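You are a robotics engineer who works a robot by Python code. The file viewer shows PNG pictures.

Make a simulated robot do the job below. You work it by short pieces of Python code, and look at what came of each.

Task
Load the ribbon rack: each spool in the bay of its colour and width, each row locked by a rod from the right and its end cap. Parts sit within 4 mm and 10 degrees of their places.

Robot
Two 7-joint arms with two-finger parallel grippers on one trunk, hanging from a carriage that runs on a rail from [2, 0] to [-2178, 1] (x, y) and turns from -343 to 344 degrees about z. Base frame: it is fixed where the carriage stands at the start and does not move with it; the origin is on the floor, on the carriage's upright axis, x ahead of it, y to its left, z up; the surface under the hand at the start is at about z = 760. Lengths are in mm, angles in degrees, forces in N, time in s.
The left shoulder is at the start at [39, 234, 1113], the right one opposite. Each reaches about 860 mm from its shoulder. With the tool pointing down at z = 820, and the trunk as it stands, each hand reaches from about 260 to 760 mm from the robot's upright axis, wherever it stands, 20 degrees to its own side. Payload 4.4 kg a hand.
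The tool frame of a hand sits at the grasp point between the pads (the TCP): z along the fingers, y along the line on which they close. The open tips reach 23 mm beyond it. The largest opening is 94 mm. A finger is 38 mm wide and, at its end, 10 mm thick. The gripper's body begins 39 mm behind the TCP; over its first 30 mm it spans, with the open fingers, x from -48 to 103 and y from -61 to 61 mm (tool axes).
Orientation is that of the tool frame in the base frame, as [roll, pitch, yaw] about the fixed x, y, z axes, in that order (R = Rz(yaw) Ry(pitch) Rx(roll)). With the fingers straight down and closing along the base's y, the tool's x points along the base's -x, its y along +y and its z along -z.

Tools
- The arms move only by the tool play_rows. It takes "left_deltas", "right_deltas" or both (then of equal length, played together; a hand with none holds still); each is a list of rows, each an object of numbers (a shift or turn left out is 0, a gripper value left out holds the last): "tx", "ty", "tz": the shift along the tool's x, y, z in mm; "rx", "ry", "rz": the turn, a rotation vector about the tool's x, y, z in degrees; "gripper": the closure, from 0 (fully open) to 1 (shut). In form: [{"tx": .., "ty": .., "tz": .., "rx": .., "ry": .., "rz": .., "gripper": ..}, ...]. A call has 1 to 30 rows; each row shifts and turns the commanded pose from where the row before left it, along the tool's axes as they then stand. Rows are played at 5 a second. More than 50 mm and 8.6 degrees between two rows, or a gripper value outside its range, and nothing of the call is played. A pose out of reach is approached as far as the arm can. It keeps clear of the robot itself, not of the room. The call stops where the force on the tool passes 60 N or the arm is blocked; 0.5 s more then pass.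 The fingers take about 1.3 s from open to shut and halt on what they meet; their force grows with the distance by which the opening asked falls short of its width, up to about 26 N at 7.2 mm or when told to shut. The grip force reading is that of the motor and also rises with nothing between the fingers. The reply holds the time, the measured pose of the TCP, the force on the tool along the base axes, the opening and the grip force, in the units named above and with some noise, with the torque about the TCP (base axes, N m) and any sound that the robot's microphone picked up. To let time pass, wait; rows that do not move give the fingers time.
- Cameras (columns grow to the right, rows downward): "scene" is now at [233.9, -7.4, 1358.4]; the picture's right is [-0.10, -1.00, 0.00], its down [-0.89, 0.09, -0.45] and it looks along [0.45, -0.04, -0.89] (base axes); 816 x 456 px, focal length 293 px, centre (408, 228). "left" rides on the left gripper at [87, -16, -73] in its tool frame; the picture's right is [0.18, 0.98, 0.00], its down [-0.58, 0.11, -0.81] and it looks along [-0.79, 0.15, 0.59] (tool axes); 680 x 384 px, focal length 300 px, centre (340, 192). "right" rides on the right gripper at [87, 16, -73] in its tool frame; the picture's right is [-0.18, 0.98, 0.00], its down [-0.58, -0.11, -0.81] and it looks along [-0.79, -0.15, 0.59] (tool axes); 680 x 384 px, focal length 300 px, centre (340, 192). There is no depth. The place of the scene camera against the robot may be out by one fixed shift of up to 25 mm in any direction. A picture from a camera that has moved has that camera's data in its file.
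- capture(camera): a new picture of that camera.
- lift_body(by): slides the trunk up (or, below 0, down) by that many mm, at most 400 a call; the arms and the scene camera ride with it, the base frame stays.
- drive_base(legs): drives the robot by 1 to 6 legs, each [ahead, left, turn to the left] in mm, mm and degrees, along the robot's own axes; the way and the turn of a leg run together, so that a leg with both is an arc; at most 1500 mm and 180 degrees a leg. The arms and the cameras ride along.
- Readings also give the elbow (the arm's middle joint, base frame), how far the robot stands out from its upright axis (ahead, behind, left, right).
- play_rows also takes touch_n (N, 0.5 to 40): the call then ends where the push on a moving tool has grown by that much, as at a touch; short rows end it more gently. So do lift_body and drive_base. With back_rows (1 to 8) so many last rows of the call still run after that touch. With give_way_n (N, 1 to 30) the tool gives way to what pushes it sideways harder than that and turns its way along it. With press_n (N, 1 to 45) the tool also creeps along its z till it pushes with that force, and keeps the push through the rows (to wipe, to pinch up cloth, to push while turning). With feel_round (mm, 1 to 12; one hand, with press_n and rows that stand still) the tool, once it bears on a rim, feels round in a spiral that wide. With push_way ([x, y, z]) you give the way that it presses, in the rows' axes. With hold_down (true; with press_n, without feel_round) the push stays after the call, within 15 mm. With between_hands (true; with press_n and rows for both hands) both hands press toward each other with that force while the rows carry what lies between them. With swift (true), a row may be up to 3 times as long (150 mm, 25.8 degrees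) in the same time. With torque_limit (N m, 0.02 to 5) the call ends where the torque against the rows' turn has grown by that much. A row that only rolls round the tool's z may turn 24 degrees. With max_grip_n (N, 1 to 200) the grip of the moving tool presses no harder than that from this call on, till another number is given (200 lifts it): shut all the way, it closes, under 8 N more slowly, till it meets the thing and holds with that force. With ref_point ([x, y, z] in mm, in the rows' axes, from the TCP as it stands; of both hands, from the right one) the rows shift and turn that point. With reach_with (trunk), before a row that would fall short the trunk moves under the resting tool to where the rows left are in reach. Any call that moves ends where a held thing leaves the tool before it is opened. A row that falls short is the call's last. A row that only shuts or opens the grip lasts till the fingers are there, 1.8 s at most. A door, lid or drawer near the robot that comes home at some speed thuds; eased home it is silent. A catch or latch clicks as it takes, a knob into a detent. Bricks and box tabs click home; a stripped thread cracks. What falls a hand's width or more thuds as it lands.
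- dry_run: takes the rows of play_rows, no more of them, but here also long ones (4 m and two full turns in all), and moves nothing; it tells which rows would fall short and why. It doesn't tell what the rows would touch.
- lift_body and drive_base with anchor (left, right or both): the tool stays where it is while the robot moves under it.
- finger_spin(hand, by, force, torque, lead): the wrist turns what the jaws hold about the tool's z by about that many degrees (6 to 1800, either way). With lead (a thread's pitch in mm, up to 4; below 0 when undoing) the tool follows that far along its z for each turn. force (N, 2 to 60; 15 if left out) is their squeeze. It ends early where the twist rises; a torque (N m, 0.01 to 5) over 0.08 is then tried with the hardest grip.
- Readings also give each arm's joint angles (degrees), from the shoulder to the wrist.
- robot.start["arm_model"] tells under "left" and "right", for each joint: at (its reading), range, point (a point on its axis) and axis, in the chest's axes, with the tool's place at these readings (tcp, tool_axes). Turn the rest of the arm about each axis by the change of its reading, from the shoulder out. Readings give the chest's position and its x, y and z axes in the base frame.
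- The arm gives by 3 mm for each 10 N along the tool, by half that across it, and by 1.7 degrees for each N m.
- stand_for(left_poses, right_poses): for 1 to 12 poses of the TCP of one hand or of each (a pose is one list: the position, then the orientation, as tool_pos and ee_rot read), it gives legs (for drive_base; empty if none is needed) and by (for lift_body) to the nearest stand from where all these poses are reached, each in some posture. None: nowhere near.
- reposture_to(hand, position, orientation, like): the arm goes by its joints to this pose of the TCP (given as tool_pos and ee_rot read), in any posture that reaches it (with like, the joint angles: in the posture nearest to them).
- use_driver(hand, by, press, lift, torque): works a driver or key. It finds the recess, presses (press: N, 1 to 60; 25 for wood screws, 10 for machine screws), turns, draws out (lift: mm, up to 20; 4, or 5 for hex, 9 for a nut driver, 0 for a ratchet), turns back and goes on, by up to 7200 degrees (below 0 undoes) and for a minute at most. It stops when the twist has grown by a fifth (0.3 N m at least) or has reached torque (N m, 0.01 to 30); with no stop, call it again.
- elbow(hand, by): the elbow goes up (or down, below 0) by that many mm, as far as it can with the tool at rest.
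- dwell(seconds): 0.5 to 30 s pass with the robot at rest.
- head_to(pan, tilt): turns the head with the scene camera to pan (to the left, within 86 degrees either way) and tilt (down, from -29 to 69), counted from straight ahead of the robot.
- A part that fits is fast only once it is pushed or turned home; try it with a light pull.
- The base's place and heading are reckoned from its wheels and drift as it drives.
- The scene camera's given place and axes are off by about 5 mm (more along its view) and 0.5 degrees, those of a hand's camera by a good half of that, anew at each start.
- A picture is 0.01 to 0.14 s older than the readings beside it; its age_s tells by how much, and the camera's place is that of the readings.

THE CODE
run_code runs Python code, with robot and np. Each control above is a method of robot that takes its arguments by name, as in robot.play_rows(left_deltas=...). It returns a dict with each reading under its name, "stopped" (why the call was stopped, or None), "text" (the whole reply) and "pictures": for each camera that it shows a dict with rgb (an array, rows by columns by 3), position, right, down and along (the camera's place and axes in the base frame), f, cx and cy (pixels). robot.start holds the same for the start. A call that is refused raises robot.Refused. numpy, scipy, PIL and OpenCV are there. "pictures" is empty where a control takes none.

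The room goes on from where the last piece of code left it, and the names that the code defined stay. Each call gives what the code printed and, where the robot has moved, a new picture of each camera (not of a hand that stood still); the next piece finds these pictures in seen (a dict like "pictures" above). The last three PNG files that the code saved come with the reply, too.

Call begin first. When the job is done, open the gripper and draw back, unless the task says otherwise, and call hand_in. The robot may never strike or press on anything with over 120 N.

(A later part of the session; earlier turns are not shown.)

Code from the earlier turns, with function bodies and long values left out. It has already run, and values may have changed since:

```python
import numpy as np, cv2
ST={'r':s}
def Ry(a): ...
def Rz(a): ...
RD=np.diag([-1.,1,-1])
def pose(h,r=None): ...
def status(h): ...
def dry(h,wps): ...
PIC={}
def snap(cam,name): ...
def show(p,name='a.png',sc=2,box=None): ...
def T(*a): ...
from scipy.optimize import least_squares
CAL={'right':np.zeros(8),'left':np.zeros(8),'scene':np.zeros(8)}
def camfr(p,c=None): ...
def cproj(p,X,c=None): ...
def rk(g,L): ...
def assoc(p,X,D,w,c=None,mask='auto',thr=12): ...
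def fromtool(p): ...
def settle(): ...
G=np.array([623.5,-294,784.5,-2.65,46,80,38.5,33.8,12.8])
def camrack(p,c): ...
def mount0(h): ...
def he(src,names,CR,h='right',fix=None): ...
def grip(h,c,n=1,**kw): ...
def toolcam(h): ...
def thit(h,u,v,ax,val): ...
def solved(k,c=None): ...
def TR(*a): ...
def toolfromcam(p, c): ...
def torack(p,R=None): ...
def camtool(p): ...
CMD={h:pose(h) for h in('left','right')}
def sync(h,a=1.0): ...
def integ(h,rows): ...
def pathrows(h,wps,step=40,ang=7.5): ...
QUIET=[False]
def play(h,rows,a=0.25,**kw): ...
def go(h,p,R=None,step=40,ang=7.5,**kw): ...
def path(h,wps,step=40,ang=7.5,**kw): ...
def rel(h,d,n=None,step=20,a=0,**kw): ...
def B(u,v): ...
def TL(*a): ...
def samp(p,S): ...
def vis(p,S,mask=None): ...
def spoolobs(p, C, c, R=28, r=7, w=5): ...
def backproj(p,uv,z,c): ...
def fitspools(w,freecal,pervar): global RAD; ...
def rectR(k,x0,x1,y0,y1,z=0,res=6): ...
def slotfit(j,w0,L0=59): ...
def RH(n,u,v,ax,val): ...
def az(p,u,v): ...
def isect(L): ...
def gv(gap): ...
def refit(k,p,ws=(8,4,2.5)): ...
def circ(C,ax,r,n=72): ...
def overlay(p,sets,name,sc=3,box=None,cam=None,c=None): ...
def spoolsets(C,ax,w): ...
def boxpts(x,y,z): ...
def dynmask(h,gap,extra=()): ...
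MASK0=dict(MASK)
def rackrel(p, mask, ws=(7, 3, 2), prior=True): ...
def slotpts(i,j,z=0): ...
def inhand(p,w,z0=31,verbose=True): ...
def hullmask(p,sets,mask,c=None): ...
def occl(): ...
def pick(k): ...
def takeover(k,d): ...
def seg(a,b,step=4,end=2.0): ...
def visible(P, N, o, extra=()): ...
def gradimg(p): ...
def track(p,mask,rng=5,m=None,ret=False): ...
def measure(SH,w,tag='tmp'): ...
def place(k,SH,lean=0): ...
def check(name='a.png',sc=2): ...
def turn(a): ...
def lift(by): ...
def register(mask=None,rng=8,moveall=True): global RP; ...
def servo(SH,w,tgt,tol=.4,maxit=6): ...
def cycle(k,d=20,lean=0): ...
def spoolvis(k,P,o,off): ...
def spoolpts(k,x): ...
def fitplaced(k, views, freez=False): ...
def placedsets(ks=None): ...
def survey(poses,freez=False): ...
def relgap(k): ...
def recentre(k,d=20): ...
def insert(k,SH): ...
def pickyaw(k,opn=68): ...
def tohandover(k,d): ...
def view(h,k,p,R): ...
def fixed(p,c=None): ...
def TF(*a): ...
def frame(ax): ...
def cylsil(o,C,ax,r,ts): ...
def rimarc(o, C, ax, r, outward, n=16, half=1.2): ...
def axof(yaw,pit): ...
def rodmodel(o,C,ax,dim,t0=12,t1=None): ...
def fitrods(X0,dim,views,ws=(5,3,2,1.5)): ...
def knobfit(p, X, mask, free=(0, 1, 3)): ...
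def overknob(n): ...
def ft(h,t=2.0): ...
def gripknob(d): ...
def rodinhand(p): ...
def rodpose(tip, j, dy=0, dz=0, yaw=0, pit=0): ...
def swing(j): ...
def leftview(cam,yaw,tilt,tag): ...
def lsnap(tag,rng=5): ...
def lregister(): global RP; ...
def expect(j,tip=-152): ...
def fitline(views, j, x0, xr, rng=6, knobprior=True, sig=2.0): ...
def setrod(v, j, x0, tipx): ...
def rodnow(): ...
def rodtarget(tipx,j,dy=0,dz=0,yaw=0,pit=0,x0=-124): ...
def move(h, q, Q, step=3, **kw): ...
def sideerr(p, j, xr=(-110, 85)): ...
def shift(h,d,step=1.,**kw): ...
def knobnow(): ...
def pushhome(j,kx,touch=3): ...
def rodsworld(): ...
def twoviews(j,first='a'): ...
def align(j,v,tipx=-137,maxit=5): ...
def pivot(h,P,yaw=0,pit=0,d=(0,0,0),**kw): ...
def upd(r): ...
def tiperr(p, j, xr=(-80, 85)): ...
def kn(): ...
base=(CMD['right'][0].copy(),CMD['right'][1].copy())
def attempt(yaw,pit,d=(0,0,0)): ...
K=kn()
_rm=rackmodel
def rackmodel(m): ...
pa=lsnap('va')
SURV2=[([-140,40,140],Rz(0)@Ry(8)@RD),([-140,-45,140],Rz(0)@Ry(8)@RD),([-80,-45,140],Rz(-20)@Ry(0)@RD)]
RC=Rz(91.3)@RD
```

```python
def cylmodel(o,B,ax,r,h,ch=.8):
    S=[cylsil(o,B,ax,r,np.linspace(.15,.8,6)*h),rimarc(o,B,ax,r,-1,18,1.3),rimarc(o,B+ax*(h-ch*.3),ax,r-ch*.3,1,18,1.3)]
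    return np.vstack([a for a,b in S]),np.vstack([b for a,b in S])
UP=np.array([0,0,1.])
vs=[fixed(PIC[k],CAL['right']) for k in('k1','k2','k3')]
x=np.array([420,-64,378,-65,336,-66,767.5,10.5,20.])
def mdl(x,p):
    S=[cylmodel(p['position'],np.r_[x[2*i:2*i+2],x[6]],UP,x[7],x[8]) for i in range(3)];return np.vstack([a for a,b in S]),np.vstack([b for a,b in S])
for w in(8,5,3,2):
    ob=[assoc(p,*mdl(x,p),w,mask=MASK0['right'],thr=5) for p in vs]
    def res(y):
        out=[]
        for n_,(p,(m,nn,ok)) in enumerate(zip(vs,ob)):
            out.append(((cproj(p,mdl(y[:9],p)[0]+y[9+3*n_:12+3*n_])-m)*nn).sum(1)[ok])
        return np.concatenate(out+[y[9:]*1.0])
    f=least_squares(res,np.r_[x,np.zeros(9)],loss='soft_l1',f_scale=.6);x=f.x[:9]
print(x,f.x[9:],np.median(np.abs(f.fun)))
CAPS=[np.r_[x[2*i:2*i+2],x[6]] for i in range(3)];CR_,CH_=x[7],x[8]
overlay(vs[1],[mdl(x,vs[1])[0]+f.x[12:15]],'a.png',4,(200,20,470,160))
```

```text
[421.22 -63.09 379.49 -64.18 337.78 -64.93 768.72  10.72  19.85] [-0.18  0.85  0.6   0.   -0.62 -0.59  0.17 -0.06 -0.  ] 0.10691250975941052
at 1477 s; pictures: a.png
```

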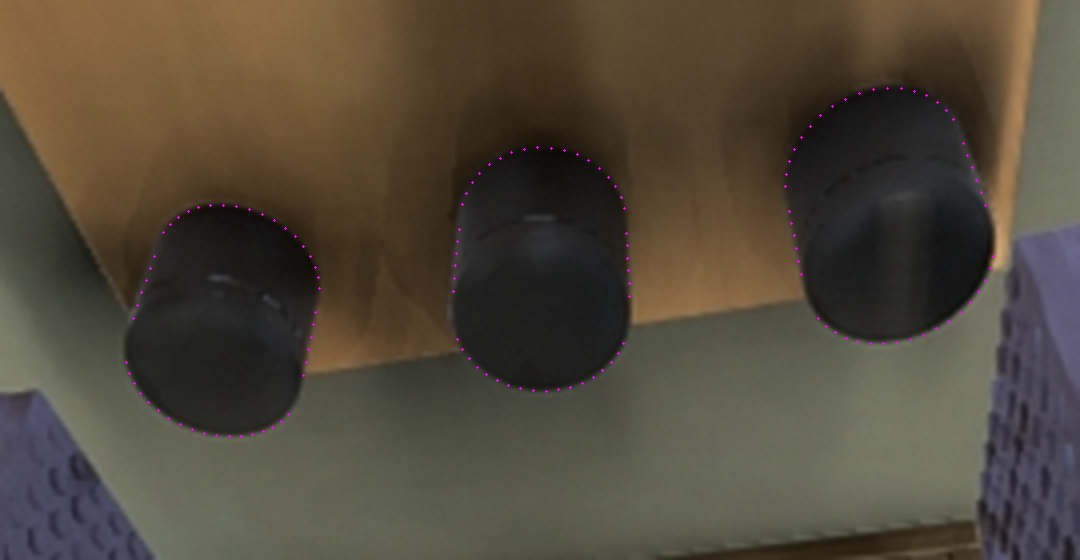

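```python
CR_,CH_=10.9,20.
def cylfit(p,B,ax,free,mask,ws=(8,4,2,1.5),dirs=None,prior=.1):
    # B: centre of the mouth; ax: from the mouth to the closed end; free directions in dirs
    o=camfr(p)[0];B=np.array(B,float);dirs=np.eye(3)[list(free)] if dirs is None else np.array(dirs,float);v=np.zeros(len(dirs))
    for w in ws:
        P,D=cylmodel(o,B+v@dirs,ax,CR_,CH_);m,nn,ok=assoc(p,P,D,w,mask=mask,thr=5)
        f=least_squares(lambda v:np.r_[((cproj(p,cylmodel(o,B+v@dirs,ax,CR_,CH_)[0])-m)*nn).sum(1)[ok],v*prior],v,loss='soft_l1',f_scale=.6);v=f.x
    return B+v@dirs,int(ok.sum()),np.median(np.abs(f.fun)),cylmodel(o,B+v@dirs,ax,CR_,CH_)[0]
def pickcap(n):
    B=CAPS[n].copy();B[2]=768.3;zt=768.3+20-8.5+23
    if ST['r']['right_finger_gap']<50: grip('right',gv(60))
    path('right',[([B[0],B[1],870],RC),([B[0],B[1],zt+25],RC)]);settle()
    p=snap('right','cp');gap=ST['r']['right_finger_gap'];B2,n_,e,P=cylfit(p,B,UP,(0,1),dynmask('right',gap));tp,tR=camtool(p);d=tR.T@(B2-tp)
    print('cap',B2,n_,round(e,2),'in tool',d);overlay(p,[P],'c.png',4,(200,20,470,200));assert n_>25 and e<.5 and np.hypot(d[0],d[1])<7
    grip('right',gv(29));R=CMD['right'][1];rel('right',R@[d[0],d[1]+.65,8])
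    r=rel('right',[0,0,-(d[2]-34.5-8)],step=2,touch_n=3);assert not r['stopped']
    grip('right',1,max_grip_n=14);settle();print('gap',ST['r']['right_finger_gap']);assert 18<ST['r']['right_finger_gap']<24
    rel('right',[0,0,12],step=3);rel('right',[0,0,70],step=25)
    return snap('right','cin')
p=pickcap(0)
tc=toolcam('right');tc['rgb']=p['rgb'];overlay(p,[circ([0,-.65,z],[0,0,1],10.9,40) for z in(14.5,34.5)],'a.png',6,(280,70,400,200),cam=tc)
RPRES=Rz(90)@Ry(-90)@RD;print(RPRES)
HC=np.array([430.,-120,950])
print(dry('right',[([420,-150,950],Rz(90)@Ry(-30)@RD),(HC-[0,34.5,0],RPRES)]))
RT=Rz(-90)@RD
print(dry('left',[([450,0,1040],RT),(HC+[0,10.5,16+60],RT),(HC+[0,10.5,16],RT)]))
```

```text
cap [421.04 -63.44 768.3 ] 45 0.3 in tool [ 1.17 -0.13 59.32]
gap 20.8
[[-0. -1.  0.]
 [-0.  0.  1.]
 [-1.  0. -0.]]
every row is in reach
left hand would fall short: row 1, 2, 3 (row 1: the arm would meet the other arm; short by 65.0 mm and 18.0 degrees; the last pose is in reach with the trunk moved by -150.0 mm; with reach_with the robot looks for a place from which the rows are in reach)
at 1489 s; pictures: scene, right, c.png, a.png
```

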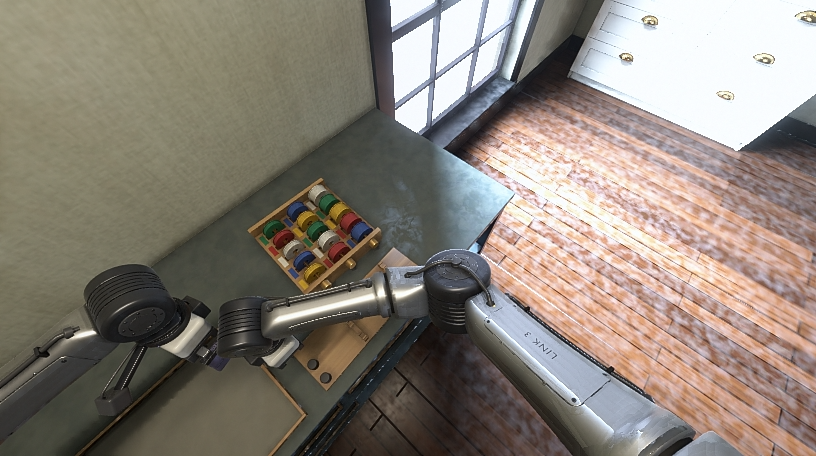

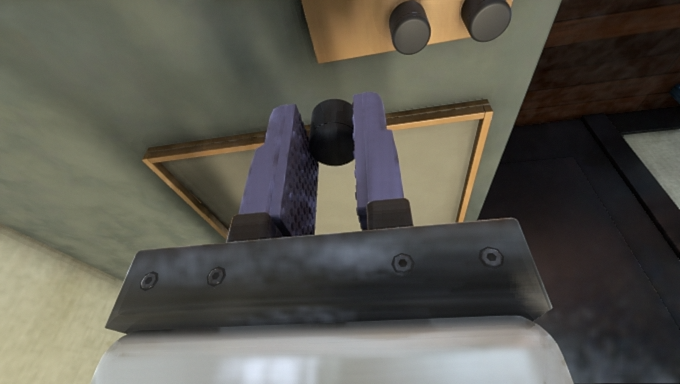

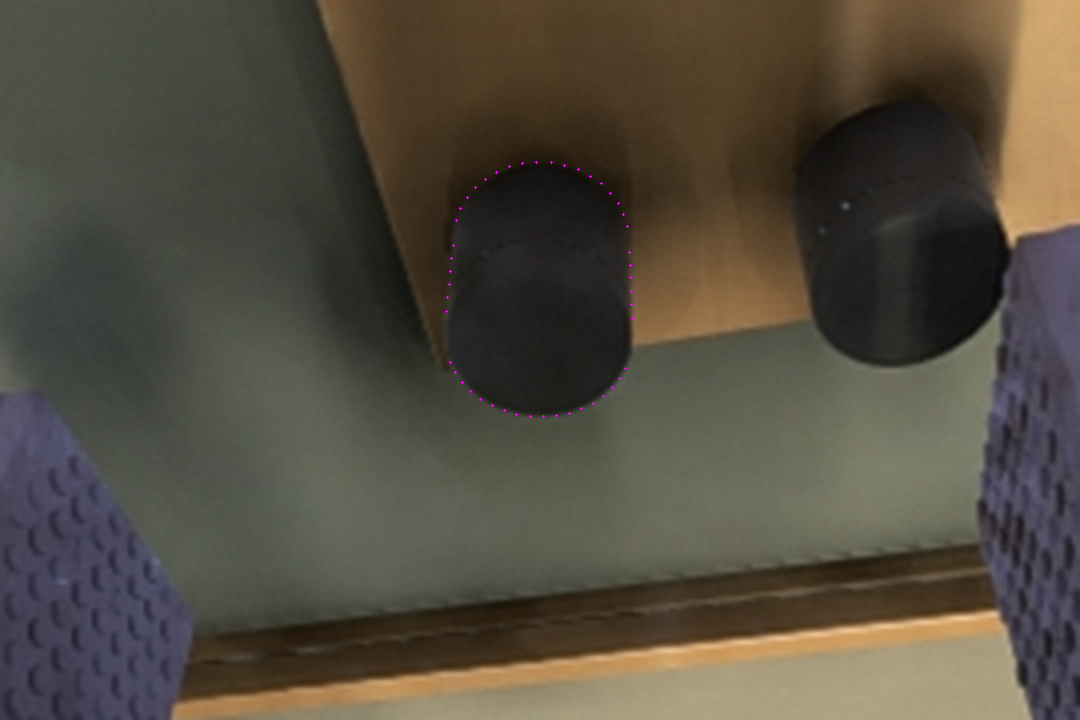

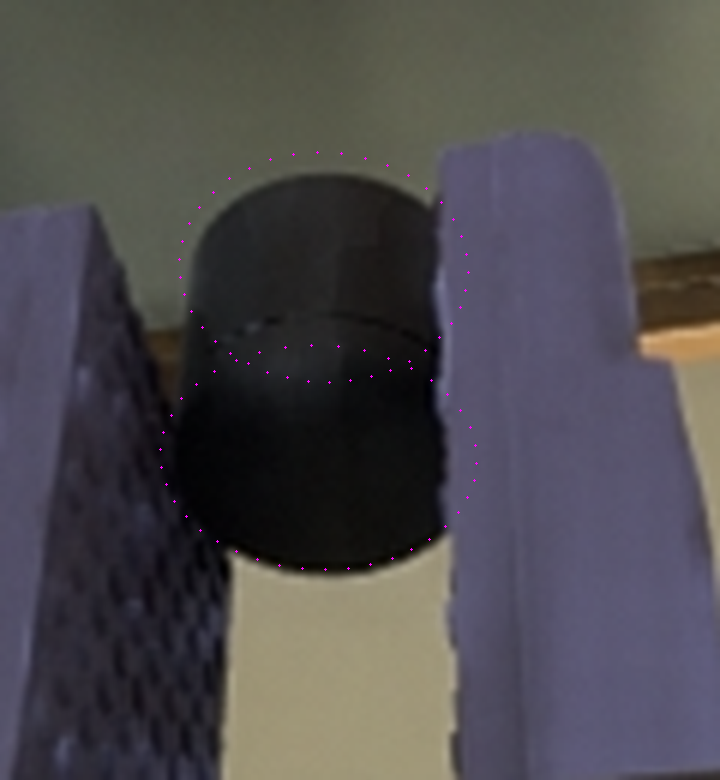

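```python
B,n_,e,P=cylfit(tc,[0,-.65,34.5],-UP,(0,1,2),dynmask('right',22)|cv2.circle(np.zeros((384,680),np.uint8),(332,125),45,1,-1)*0,prior=.05);print(B,n_,e)
r=path('right',[([420,-150,950],Rz(90)@Ry(-30)@RD),(HC-[0,34.5,0],RPRES)]);status('right')
grip('left',gv(60))
wp=[([450,0,1020],RT),(HC+[0,10.5,16+50],RT)];print(dry('left',wp+[(HC+[0,10.5,16],RT)]))
```

```text
[-2.91 -0.77 35.99] 23 0.06593048907992617
right pos [430.1, -153.5, 950.8] rot [24.0, 89.7, 113.8] F [0.3, -0.2, -0.2] T [-0.03, 0.02, 0.01] gap 20.8 gf 12.8 
   q [36.2, 2.8, -46.5, 69.1, 116.9, -82.0, -86.1] elb [107.5, -343.8, 954.1] t 1492.4
every row is in reach
at 1494 s; pictures: scene, right, left
```

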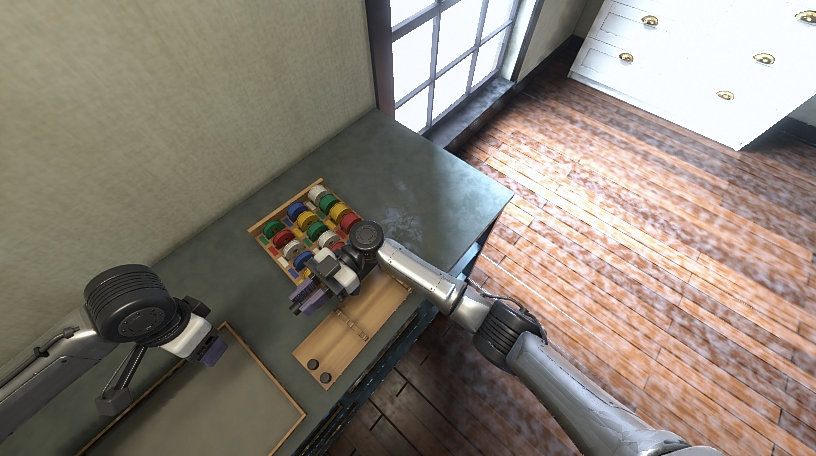

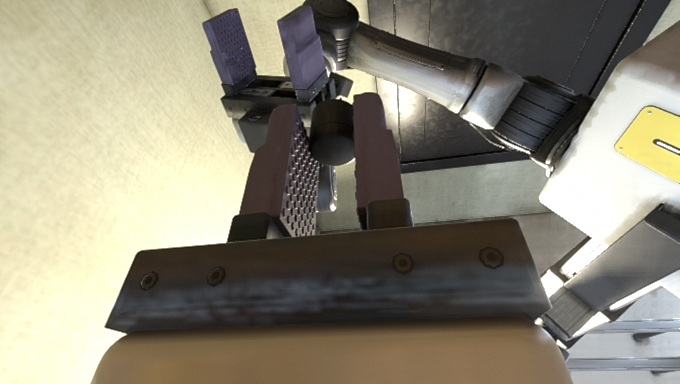

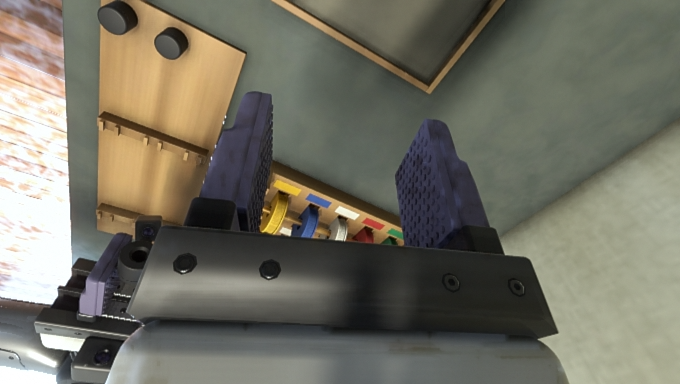

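```python
r=path('left',wp);settle();status('left')
def capviews(zl):
    pl=snap('left','hl');pr=snap('right','hr')
    tl=toolcam('left');tl['rgb']=pl['rgb']
    return pl,pr,tl
pl,pr,tl=capviews(0)
B0=np.array([-10.5,.4,66.])
overlay(pl,[circ(B0-[a,0,0],[1,0,0],10.9,40) for a in(0,20)]+[circ(B0,[1,0,0],4.3,20)],'a.png',6,(270,40,420,170),cam=tl)
show(pr,'b.png',3,(200,0,480,240))
```

```text
left pos [429.6, -109.1, 1016.3] rot [-180.0, 0.1, 90.0] F [0.4, -0.3, -0.2] T [0.05, 0.0, -0.02] gap 59.6 gf 0.1 
   q [63.2, 39.8, -69.7, 122.2, 73.8, -102.4, 20.6] elb [513.4, 201.7, 1114.6] t 1496.6
at 1497 s; pictures: scene, left, a.png, b.png
```

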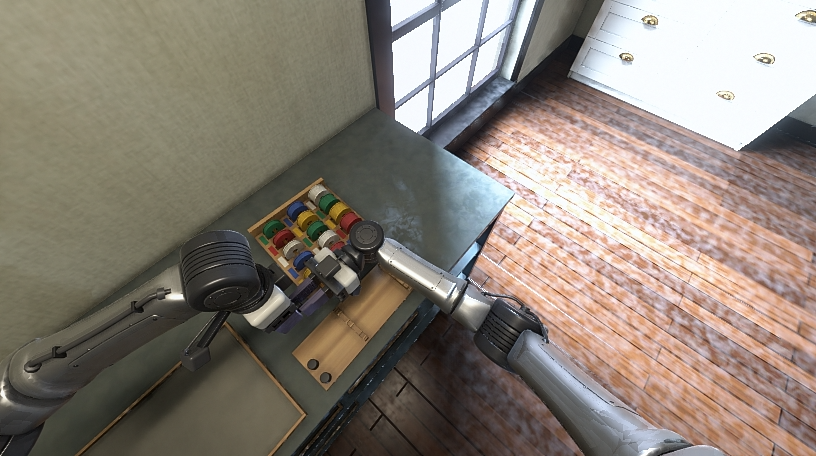

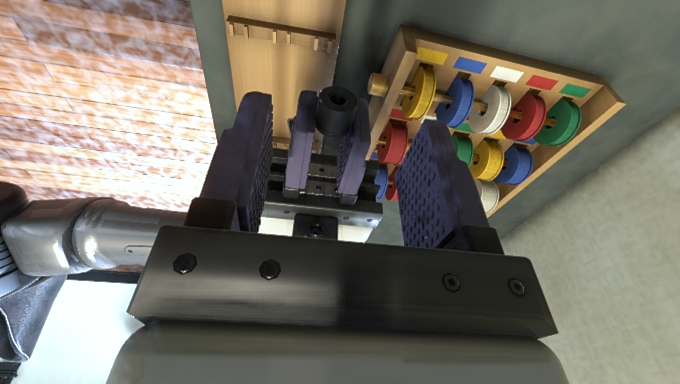

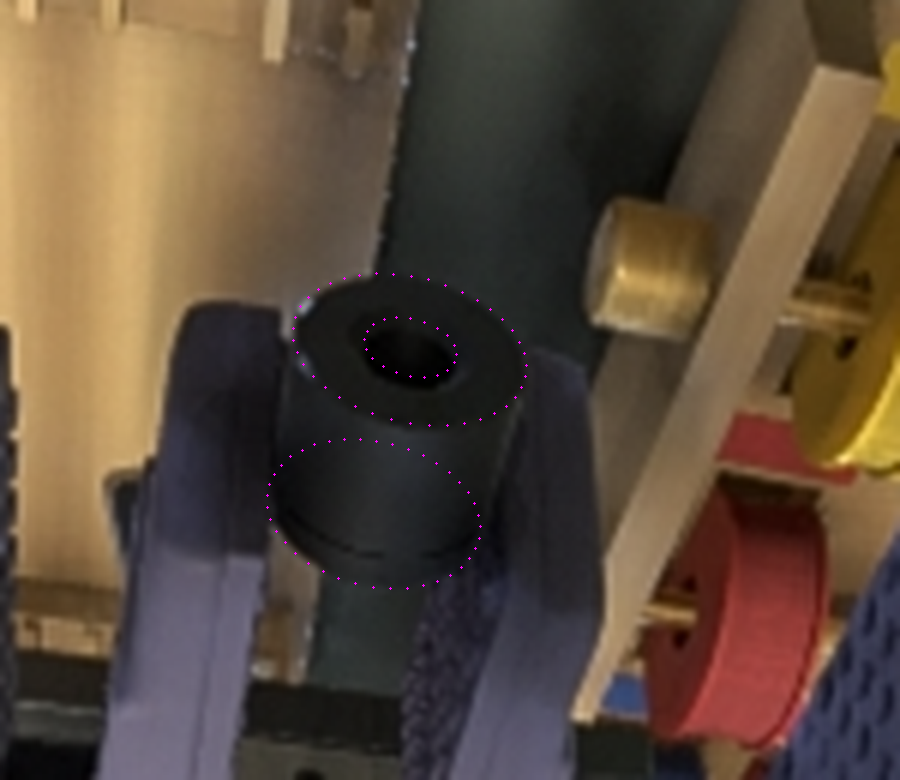

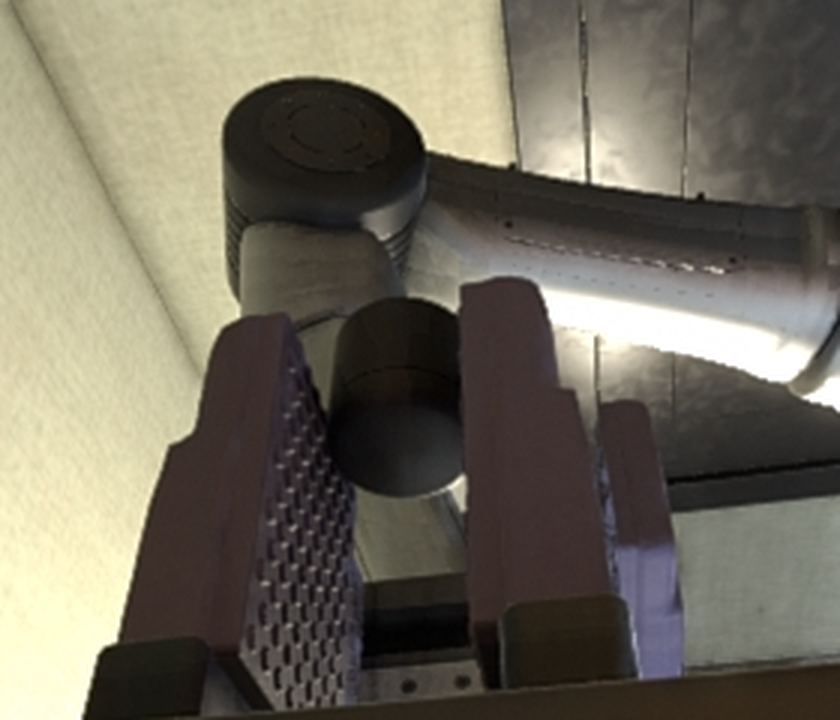

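```python
import inspect
status('left');status('right')
print(CMD['left'][0],CMD['right'][0],HC)
pl=snap('left','l0');pr=snap('right','r0');ps=snap('scene','s0')
show(pl,'a.png',2);show(pr,'b.png',2);show(ps,'c.png',2)
```

```text
left pos [429.6, -109.1, 1016.3] rot [-180.0, 0.1, 90.0] F [0.4, -0.3, -0.2] T [0.05, 0.0, -0.02] gap 59.6 gf 0.1 
   q [63.2, 39.8, -69.7, 122.2, 73.8, -102.4, 20.6] elb [513.4, 201.7, 1114.6] t 1496.6
right pos [428.9, -155.3, 950.5] rot [52.7, 89.8, 142.5] F [0.2, 0.0, 0.5] T [-0.01, -0.05, -0.03] gap 20.8 gf 13.0 
   q [36.7, 3.4, -47.6, 69.4, 117.8, -81.3, -86.2] elb [102.7, -351.0, 958.2] t 1496.6
[ 429.57 -109.85 1016.2 ] [ 430.02 -154.25  950.2 ] [ 430. -120.  950.]
at 1497 s; pictures: a.png, b.png, c.png
```

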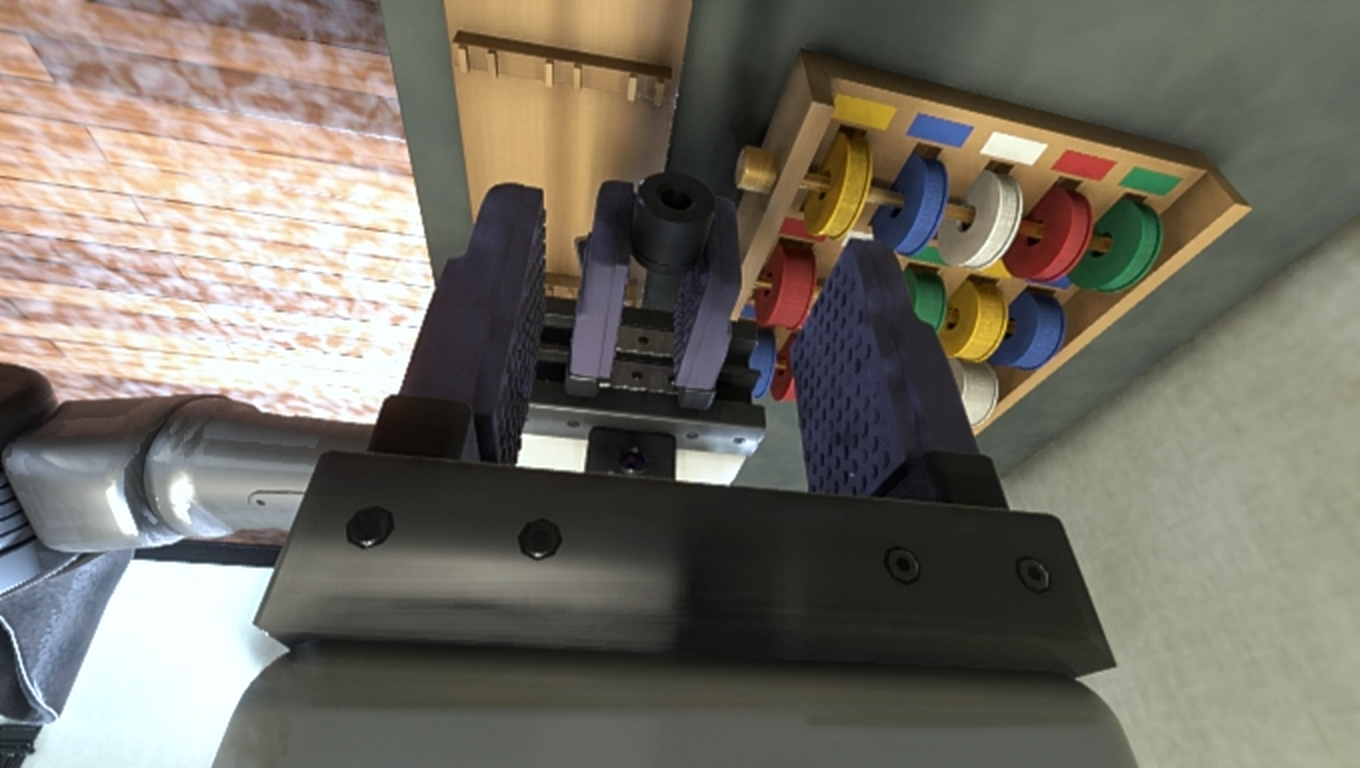

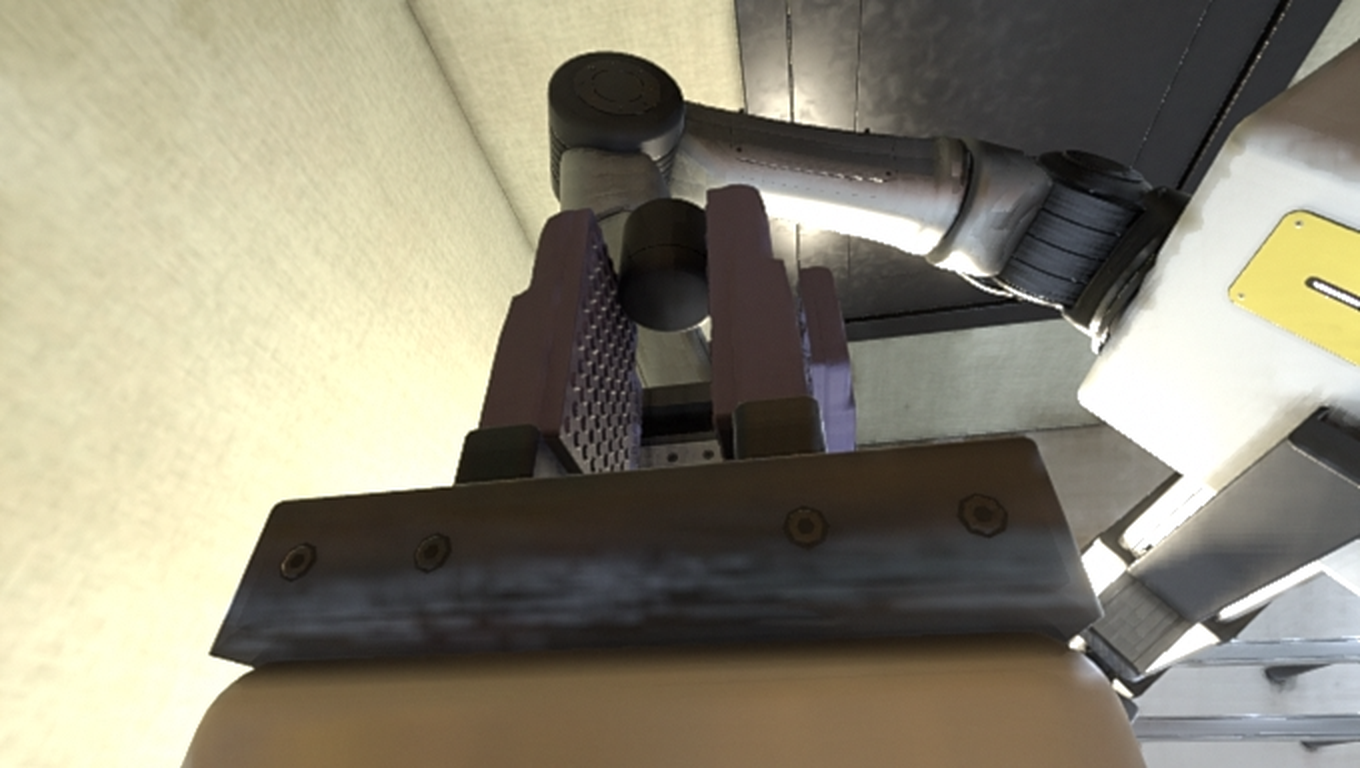

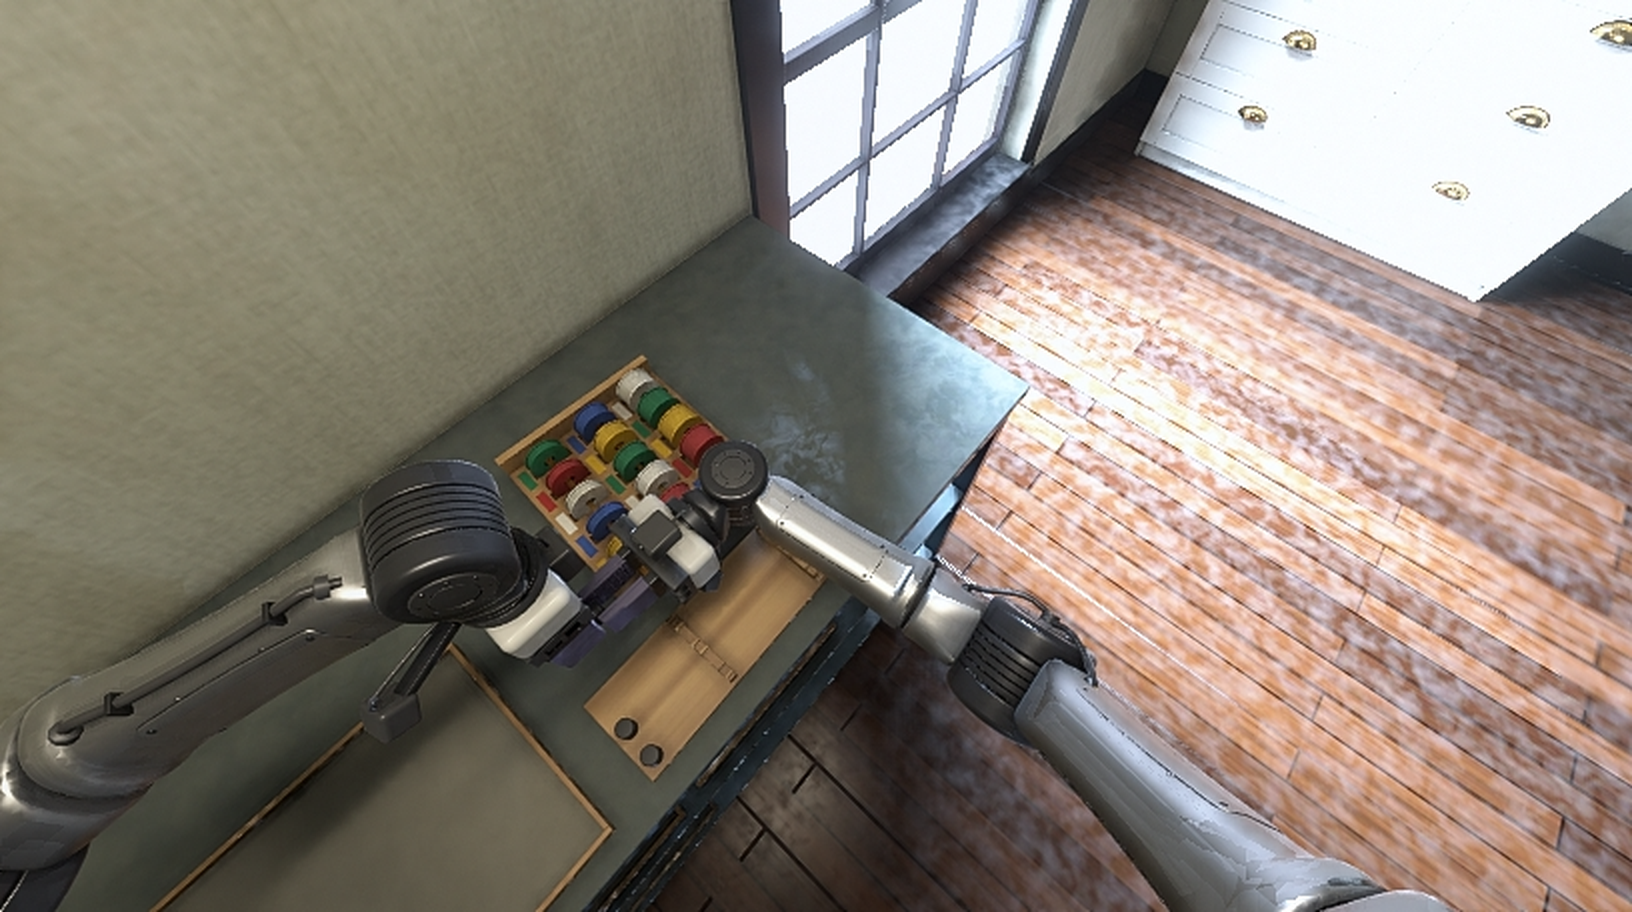

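```python
grip('left',gv(34));settle()
r=move('left',CMD['left'][0]+[0,0,-22],CMD['left'][1],step=6,touch_n=3)
r=move('left',CMD['left'][0]+[0,0,-28],CMD['left'][1],step=2,touch_n=2.5);print(r['stopped'])
settle();status('left');status('right')
pl=snap('left','l0');pr=snap('right','r0')
tp,tR=camtool(pl)
B=tp+tR@np.array([-10.5,.4,16]);ax=tR@np.array([-1.,0,0])
P,D=cylmodel(camfr(pl)[0],B,ax,CR_,CH_)
overlay(pl,[P,circ(B,ax,CR_) if False else P],'a.png',4,(220,40,480,240));show(pr,'b.png',3,(180,20,500,260))
```

```text
None
left pos [430.9, -109.7, 967.9] rot [-180.0, 0.1, 90.0] F [0.4, 0.2, -0.1] T [-0.03, 0.0, -0.01] gap 33.6 gf 0.0 
   q [58.9, 40.2, -72.6, 120.1, 67.8, -98.2, 18.3] elb [504.3, 206.9, 1094.7] t 1503.9
right pos [428.9, -155.4, 950.6] rot [54.5, 89.7, 144.2] F [-0.5, -0.6, 0.1] T [-0.02, -0.03, 0.0] gap 20.8 gf 12.3 
   q [36.7, 3.4, -47.6, 69.4, 117.8, -81.3, -86.2] elb [102.7, -351.0, 958.2] t 1503.9
at 1504 s; pictures: scene, left, a.png, b.png
```

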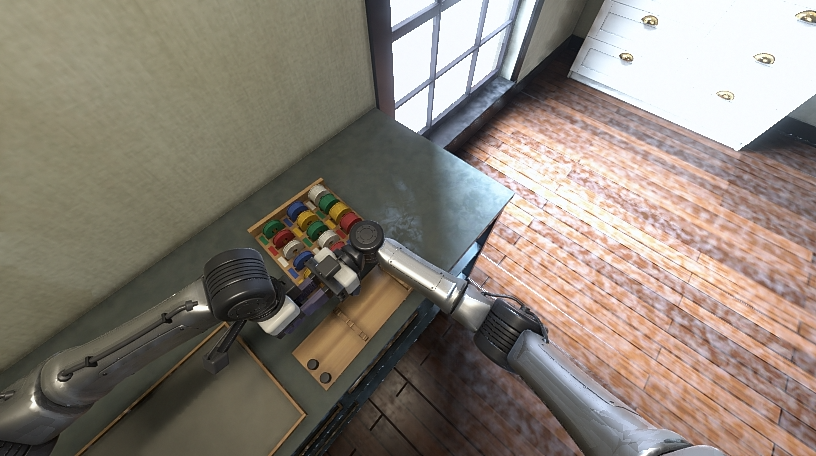

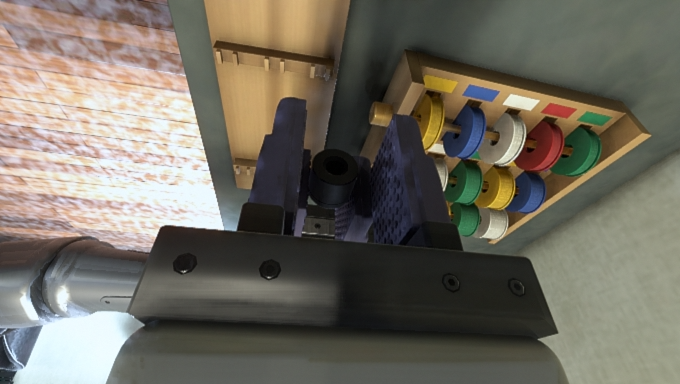

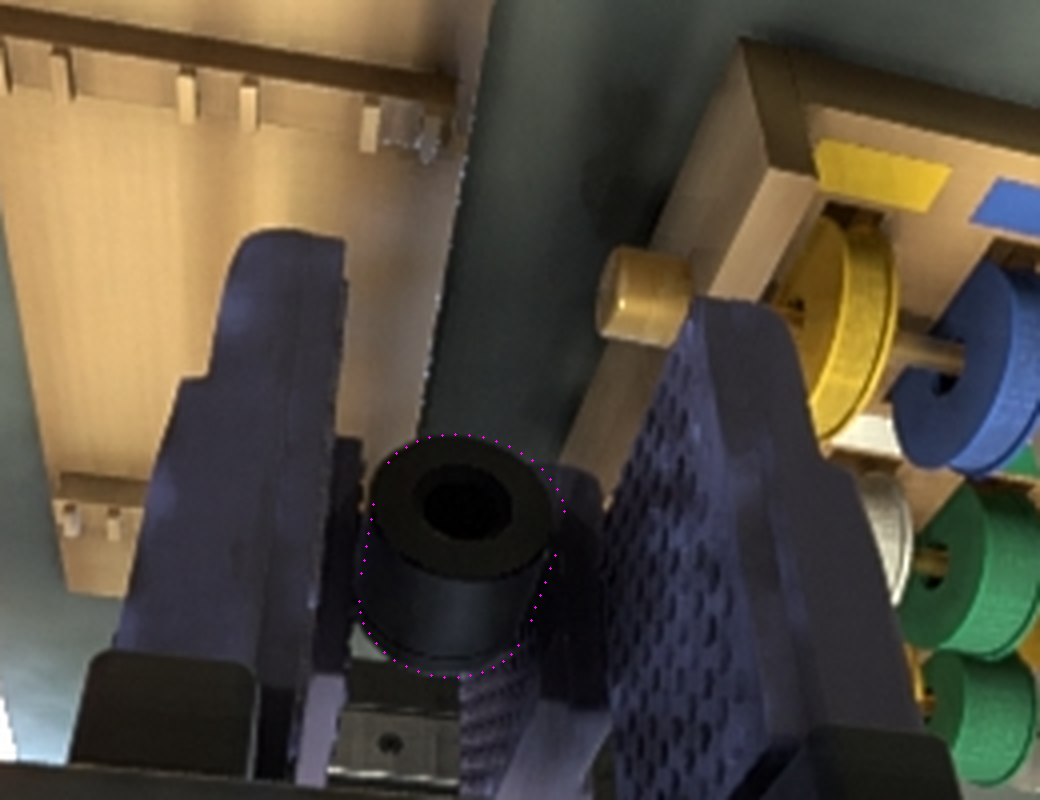

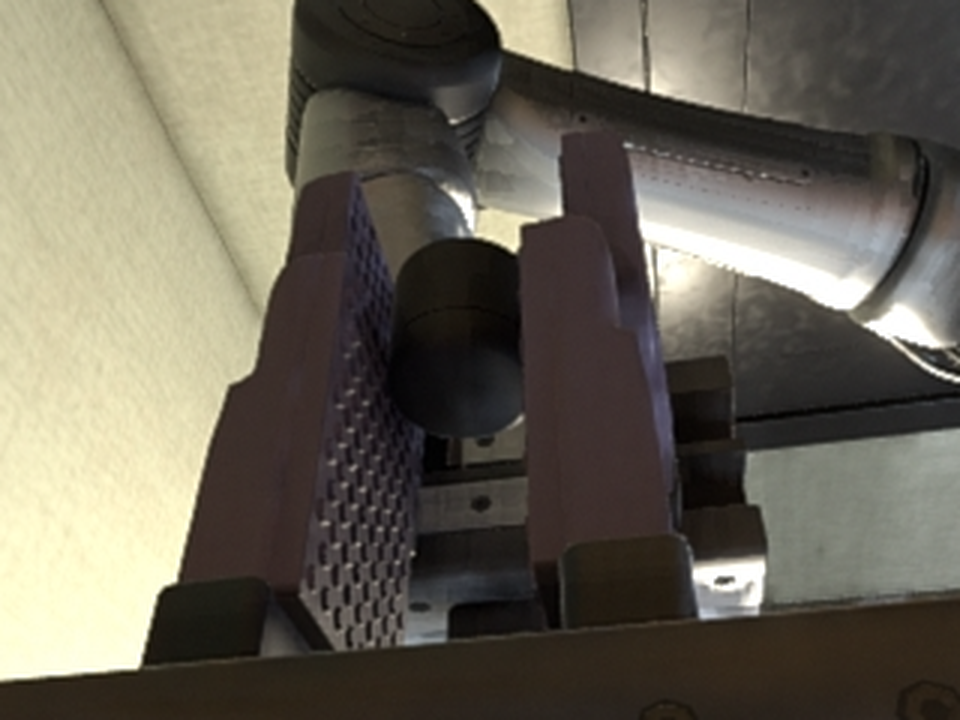

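```python
rel('left',[-0.8,0,0])
grip('left',1,max_grip_n=18);settle();status('left');status('right')
g=ST['r']['left_finger_gap'];assert 18<g<23.5,g
grip('right',gv(40));settle()
rel('right',[0,-12,0],step=3);rel('right',[0,-90,0],step=25);settle()
status('left')
pl=snap('left','l0');tp,tR=camtool(pl)
B=tp+tR@np.array([-10.5,.4,16]);ax=tR@np.array([-1.,0,0])
B2,n_,e,P=cylfit(pl,B,ax,(0,1,2),dynmask('left',g),dirs=[tR[:,0],tR[:,2]]);print(tR.T@(B2-tp),n_,e)
overlay(pl,[P],'a.png',4,(220,40,480,240))
```

```text
left pos [429.8, -108.4, 966.7] rot [-179.9, 0.1, 90.0] F [0.3, 0.9, 0.0] T [-0.02, -0.01, 0.02] gap 20.6 gf 14.6 
   q [58.8, 40.2, -72.6, 120.2, 67.9, -98.2, 18.4] elb [503.3, 209.4, 1094.8] t 1506.3
right pos [429.7, -154.2, 949.3] rot [55.1, 89.9, 144.9] F [0.8, -1.5, 0.2] T [0.03, -0.02, -0.04] gap 20.8 gf 12.8 
   q [36.7, 3.4, -47.6, 69.3, 117.8, -81.3, -86.3] elb [102.7, -351.0, 958.2] t 1506.3
left pos [429.9, -108.5, 966.7] rot [-180.0, 0.1, 90.0] F [-0.4, 0.0, 0.7] T [0.0, -0.02, 0.02] gap 20.6 gf 14.3 
   q [58.8, 40.2, -72.6, 120.2, 67.8, -98.2, 18.4] elb [503.3, 209.4, 1094.8] t 1510.7
[-13.35   0.4   17.58] 19 0.23046494458774214
at 1511 s; pictures: scene, right, left, a.png
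```

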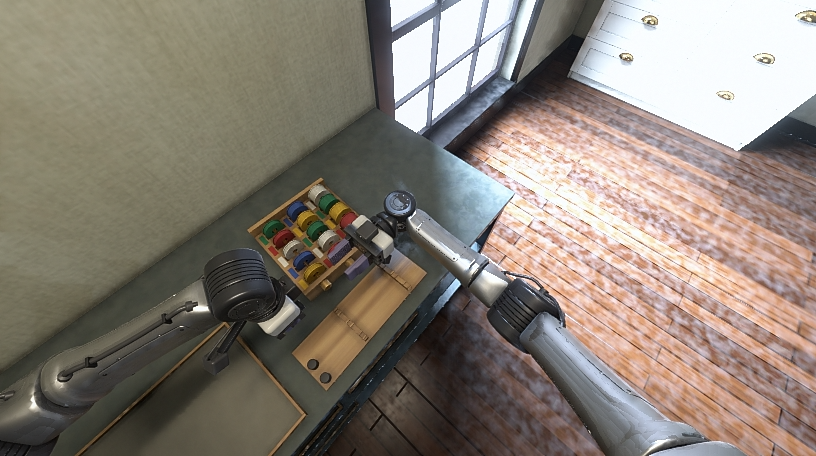

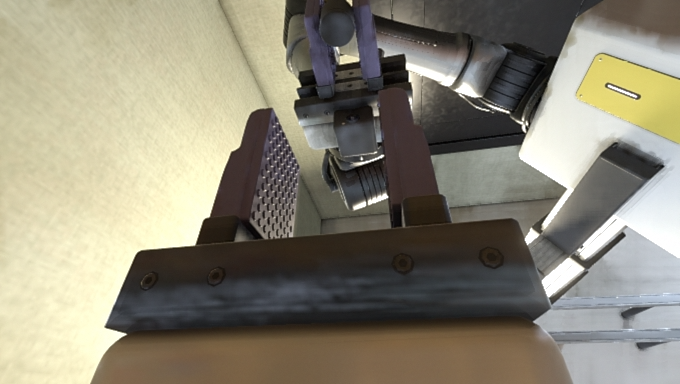

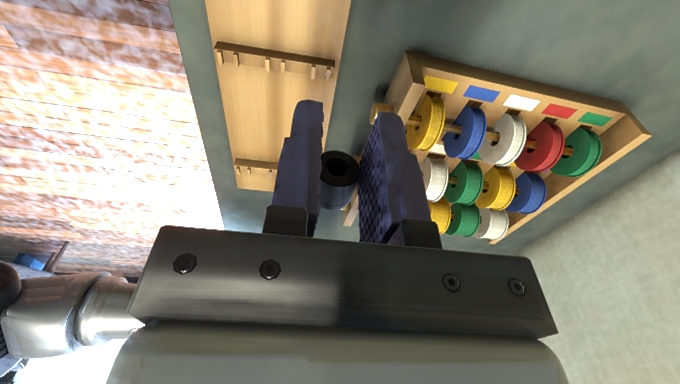

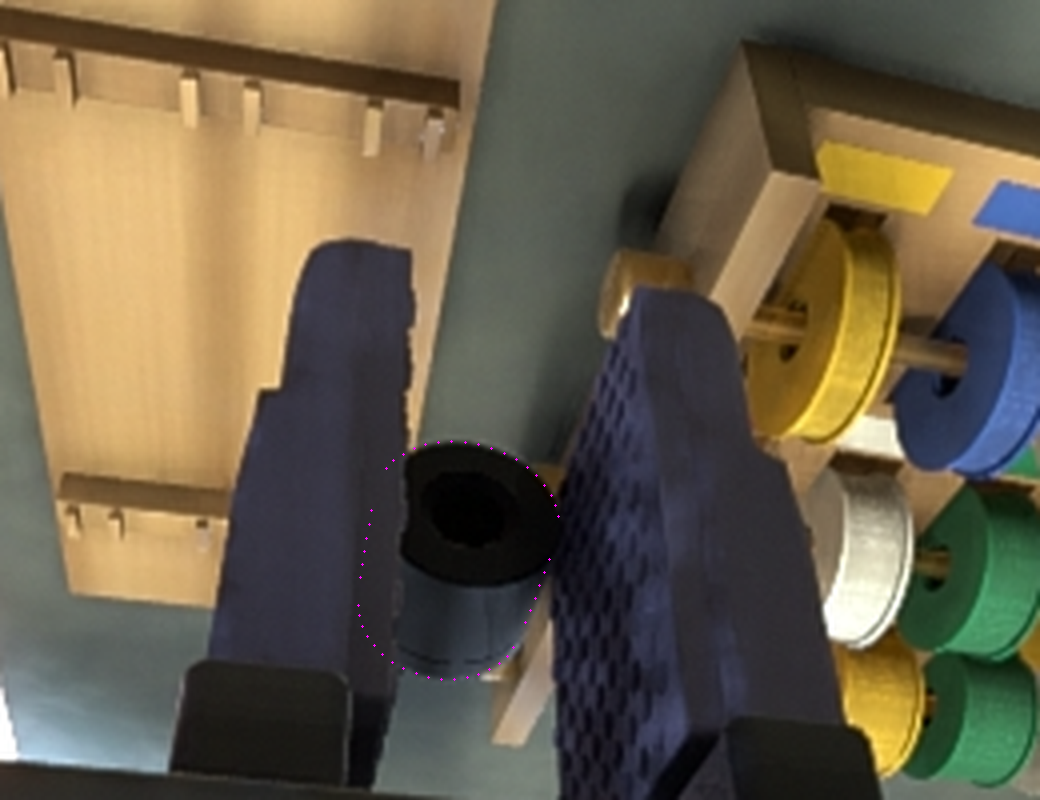

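```python
print(dry('left',[([470,110,900],RT),([470,110,800],RT),([470,70,792],RT)])[:400])
path('left',[([470,110,900],RT),([470,110,806],RT)]);settle()
pl=snap('left','l0');show(pl,'b.png',2)
r=move('left',CMD['left'][0]+[0,0,-16],RT,step=.8,touch_n=1.5);print(r['stopped']);print(ft('left',1));status('left')
pl=snap('left','l1');show(pl,'a.png',4,(220,40,480,240))
```

```text
every row is in reach
STOPPED: stopped in row 17 (left hand): the force on the tool changed by as much as was asked; the 
stopped in row 17 (left hand): the force on the tool changed by as much as was asked; the commanded pose now lies on the row's line, as far along as the tool got
(array([ 0. ,  0.1, -0.2]), array([-0.03,  0.02, -0.02]))
left pos [471.2, 111.6, 795.5] rot [-180.0, 0.1, 90.0] F [0.0, 0.1, -0.2] T [-0.03, 0.02, -0.02] gap 20.6 gf 14.1 
   q [36.4, 68.2, -78.8, 115.9, 53.5, -64.7, -2.3] elb [432.1, 393.9, 1112.9] t 1518.4
at 1518 s; pictures: scene, left, b.png, a.png
```

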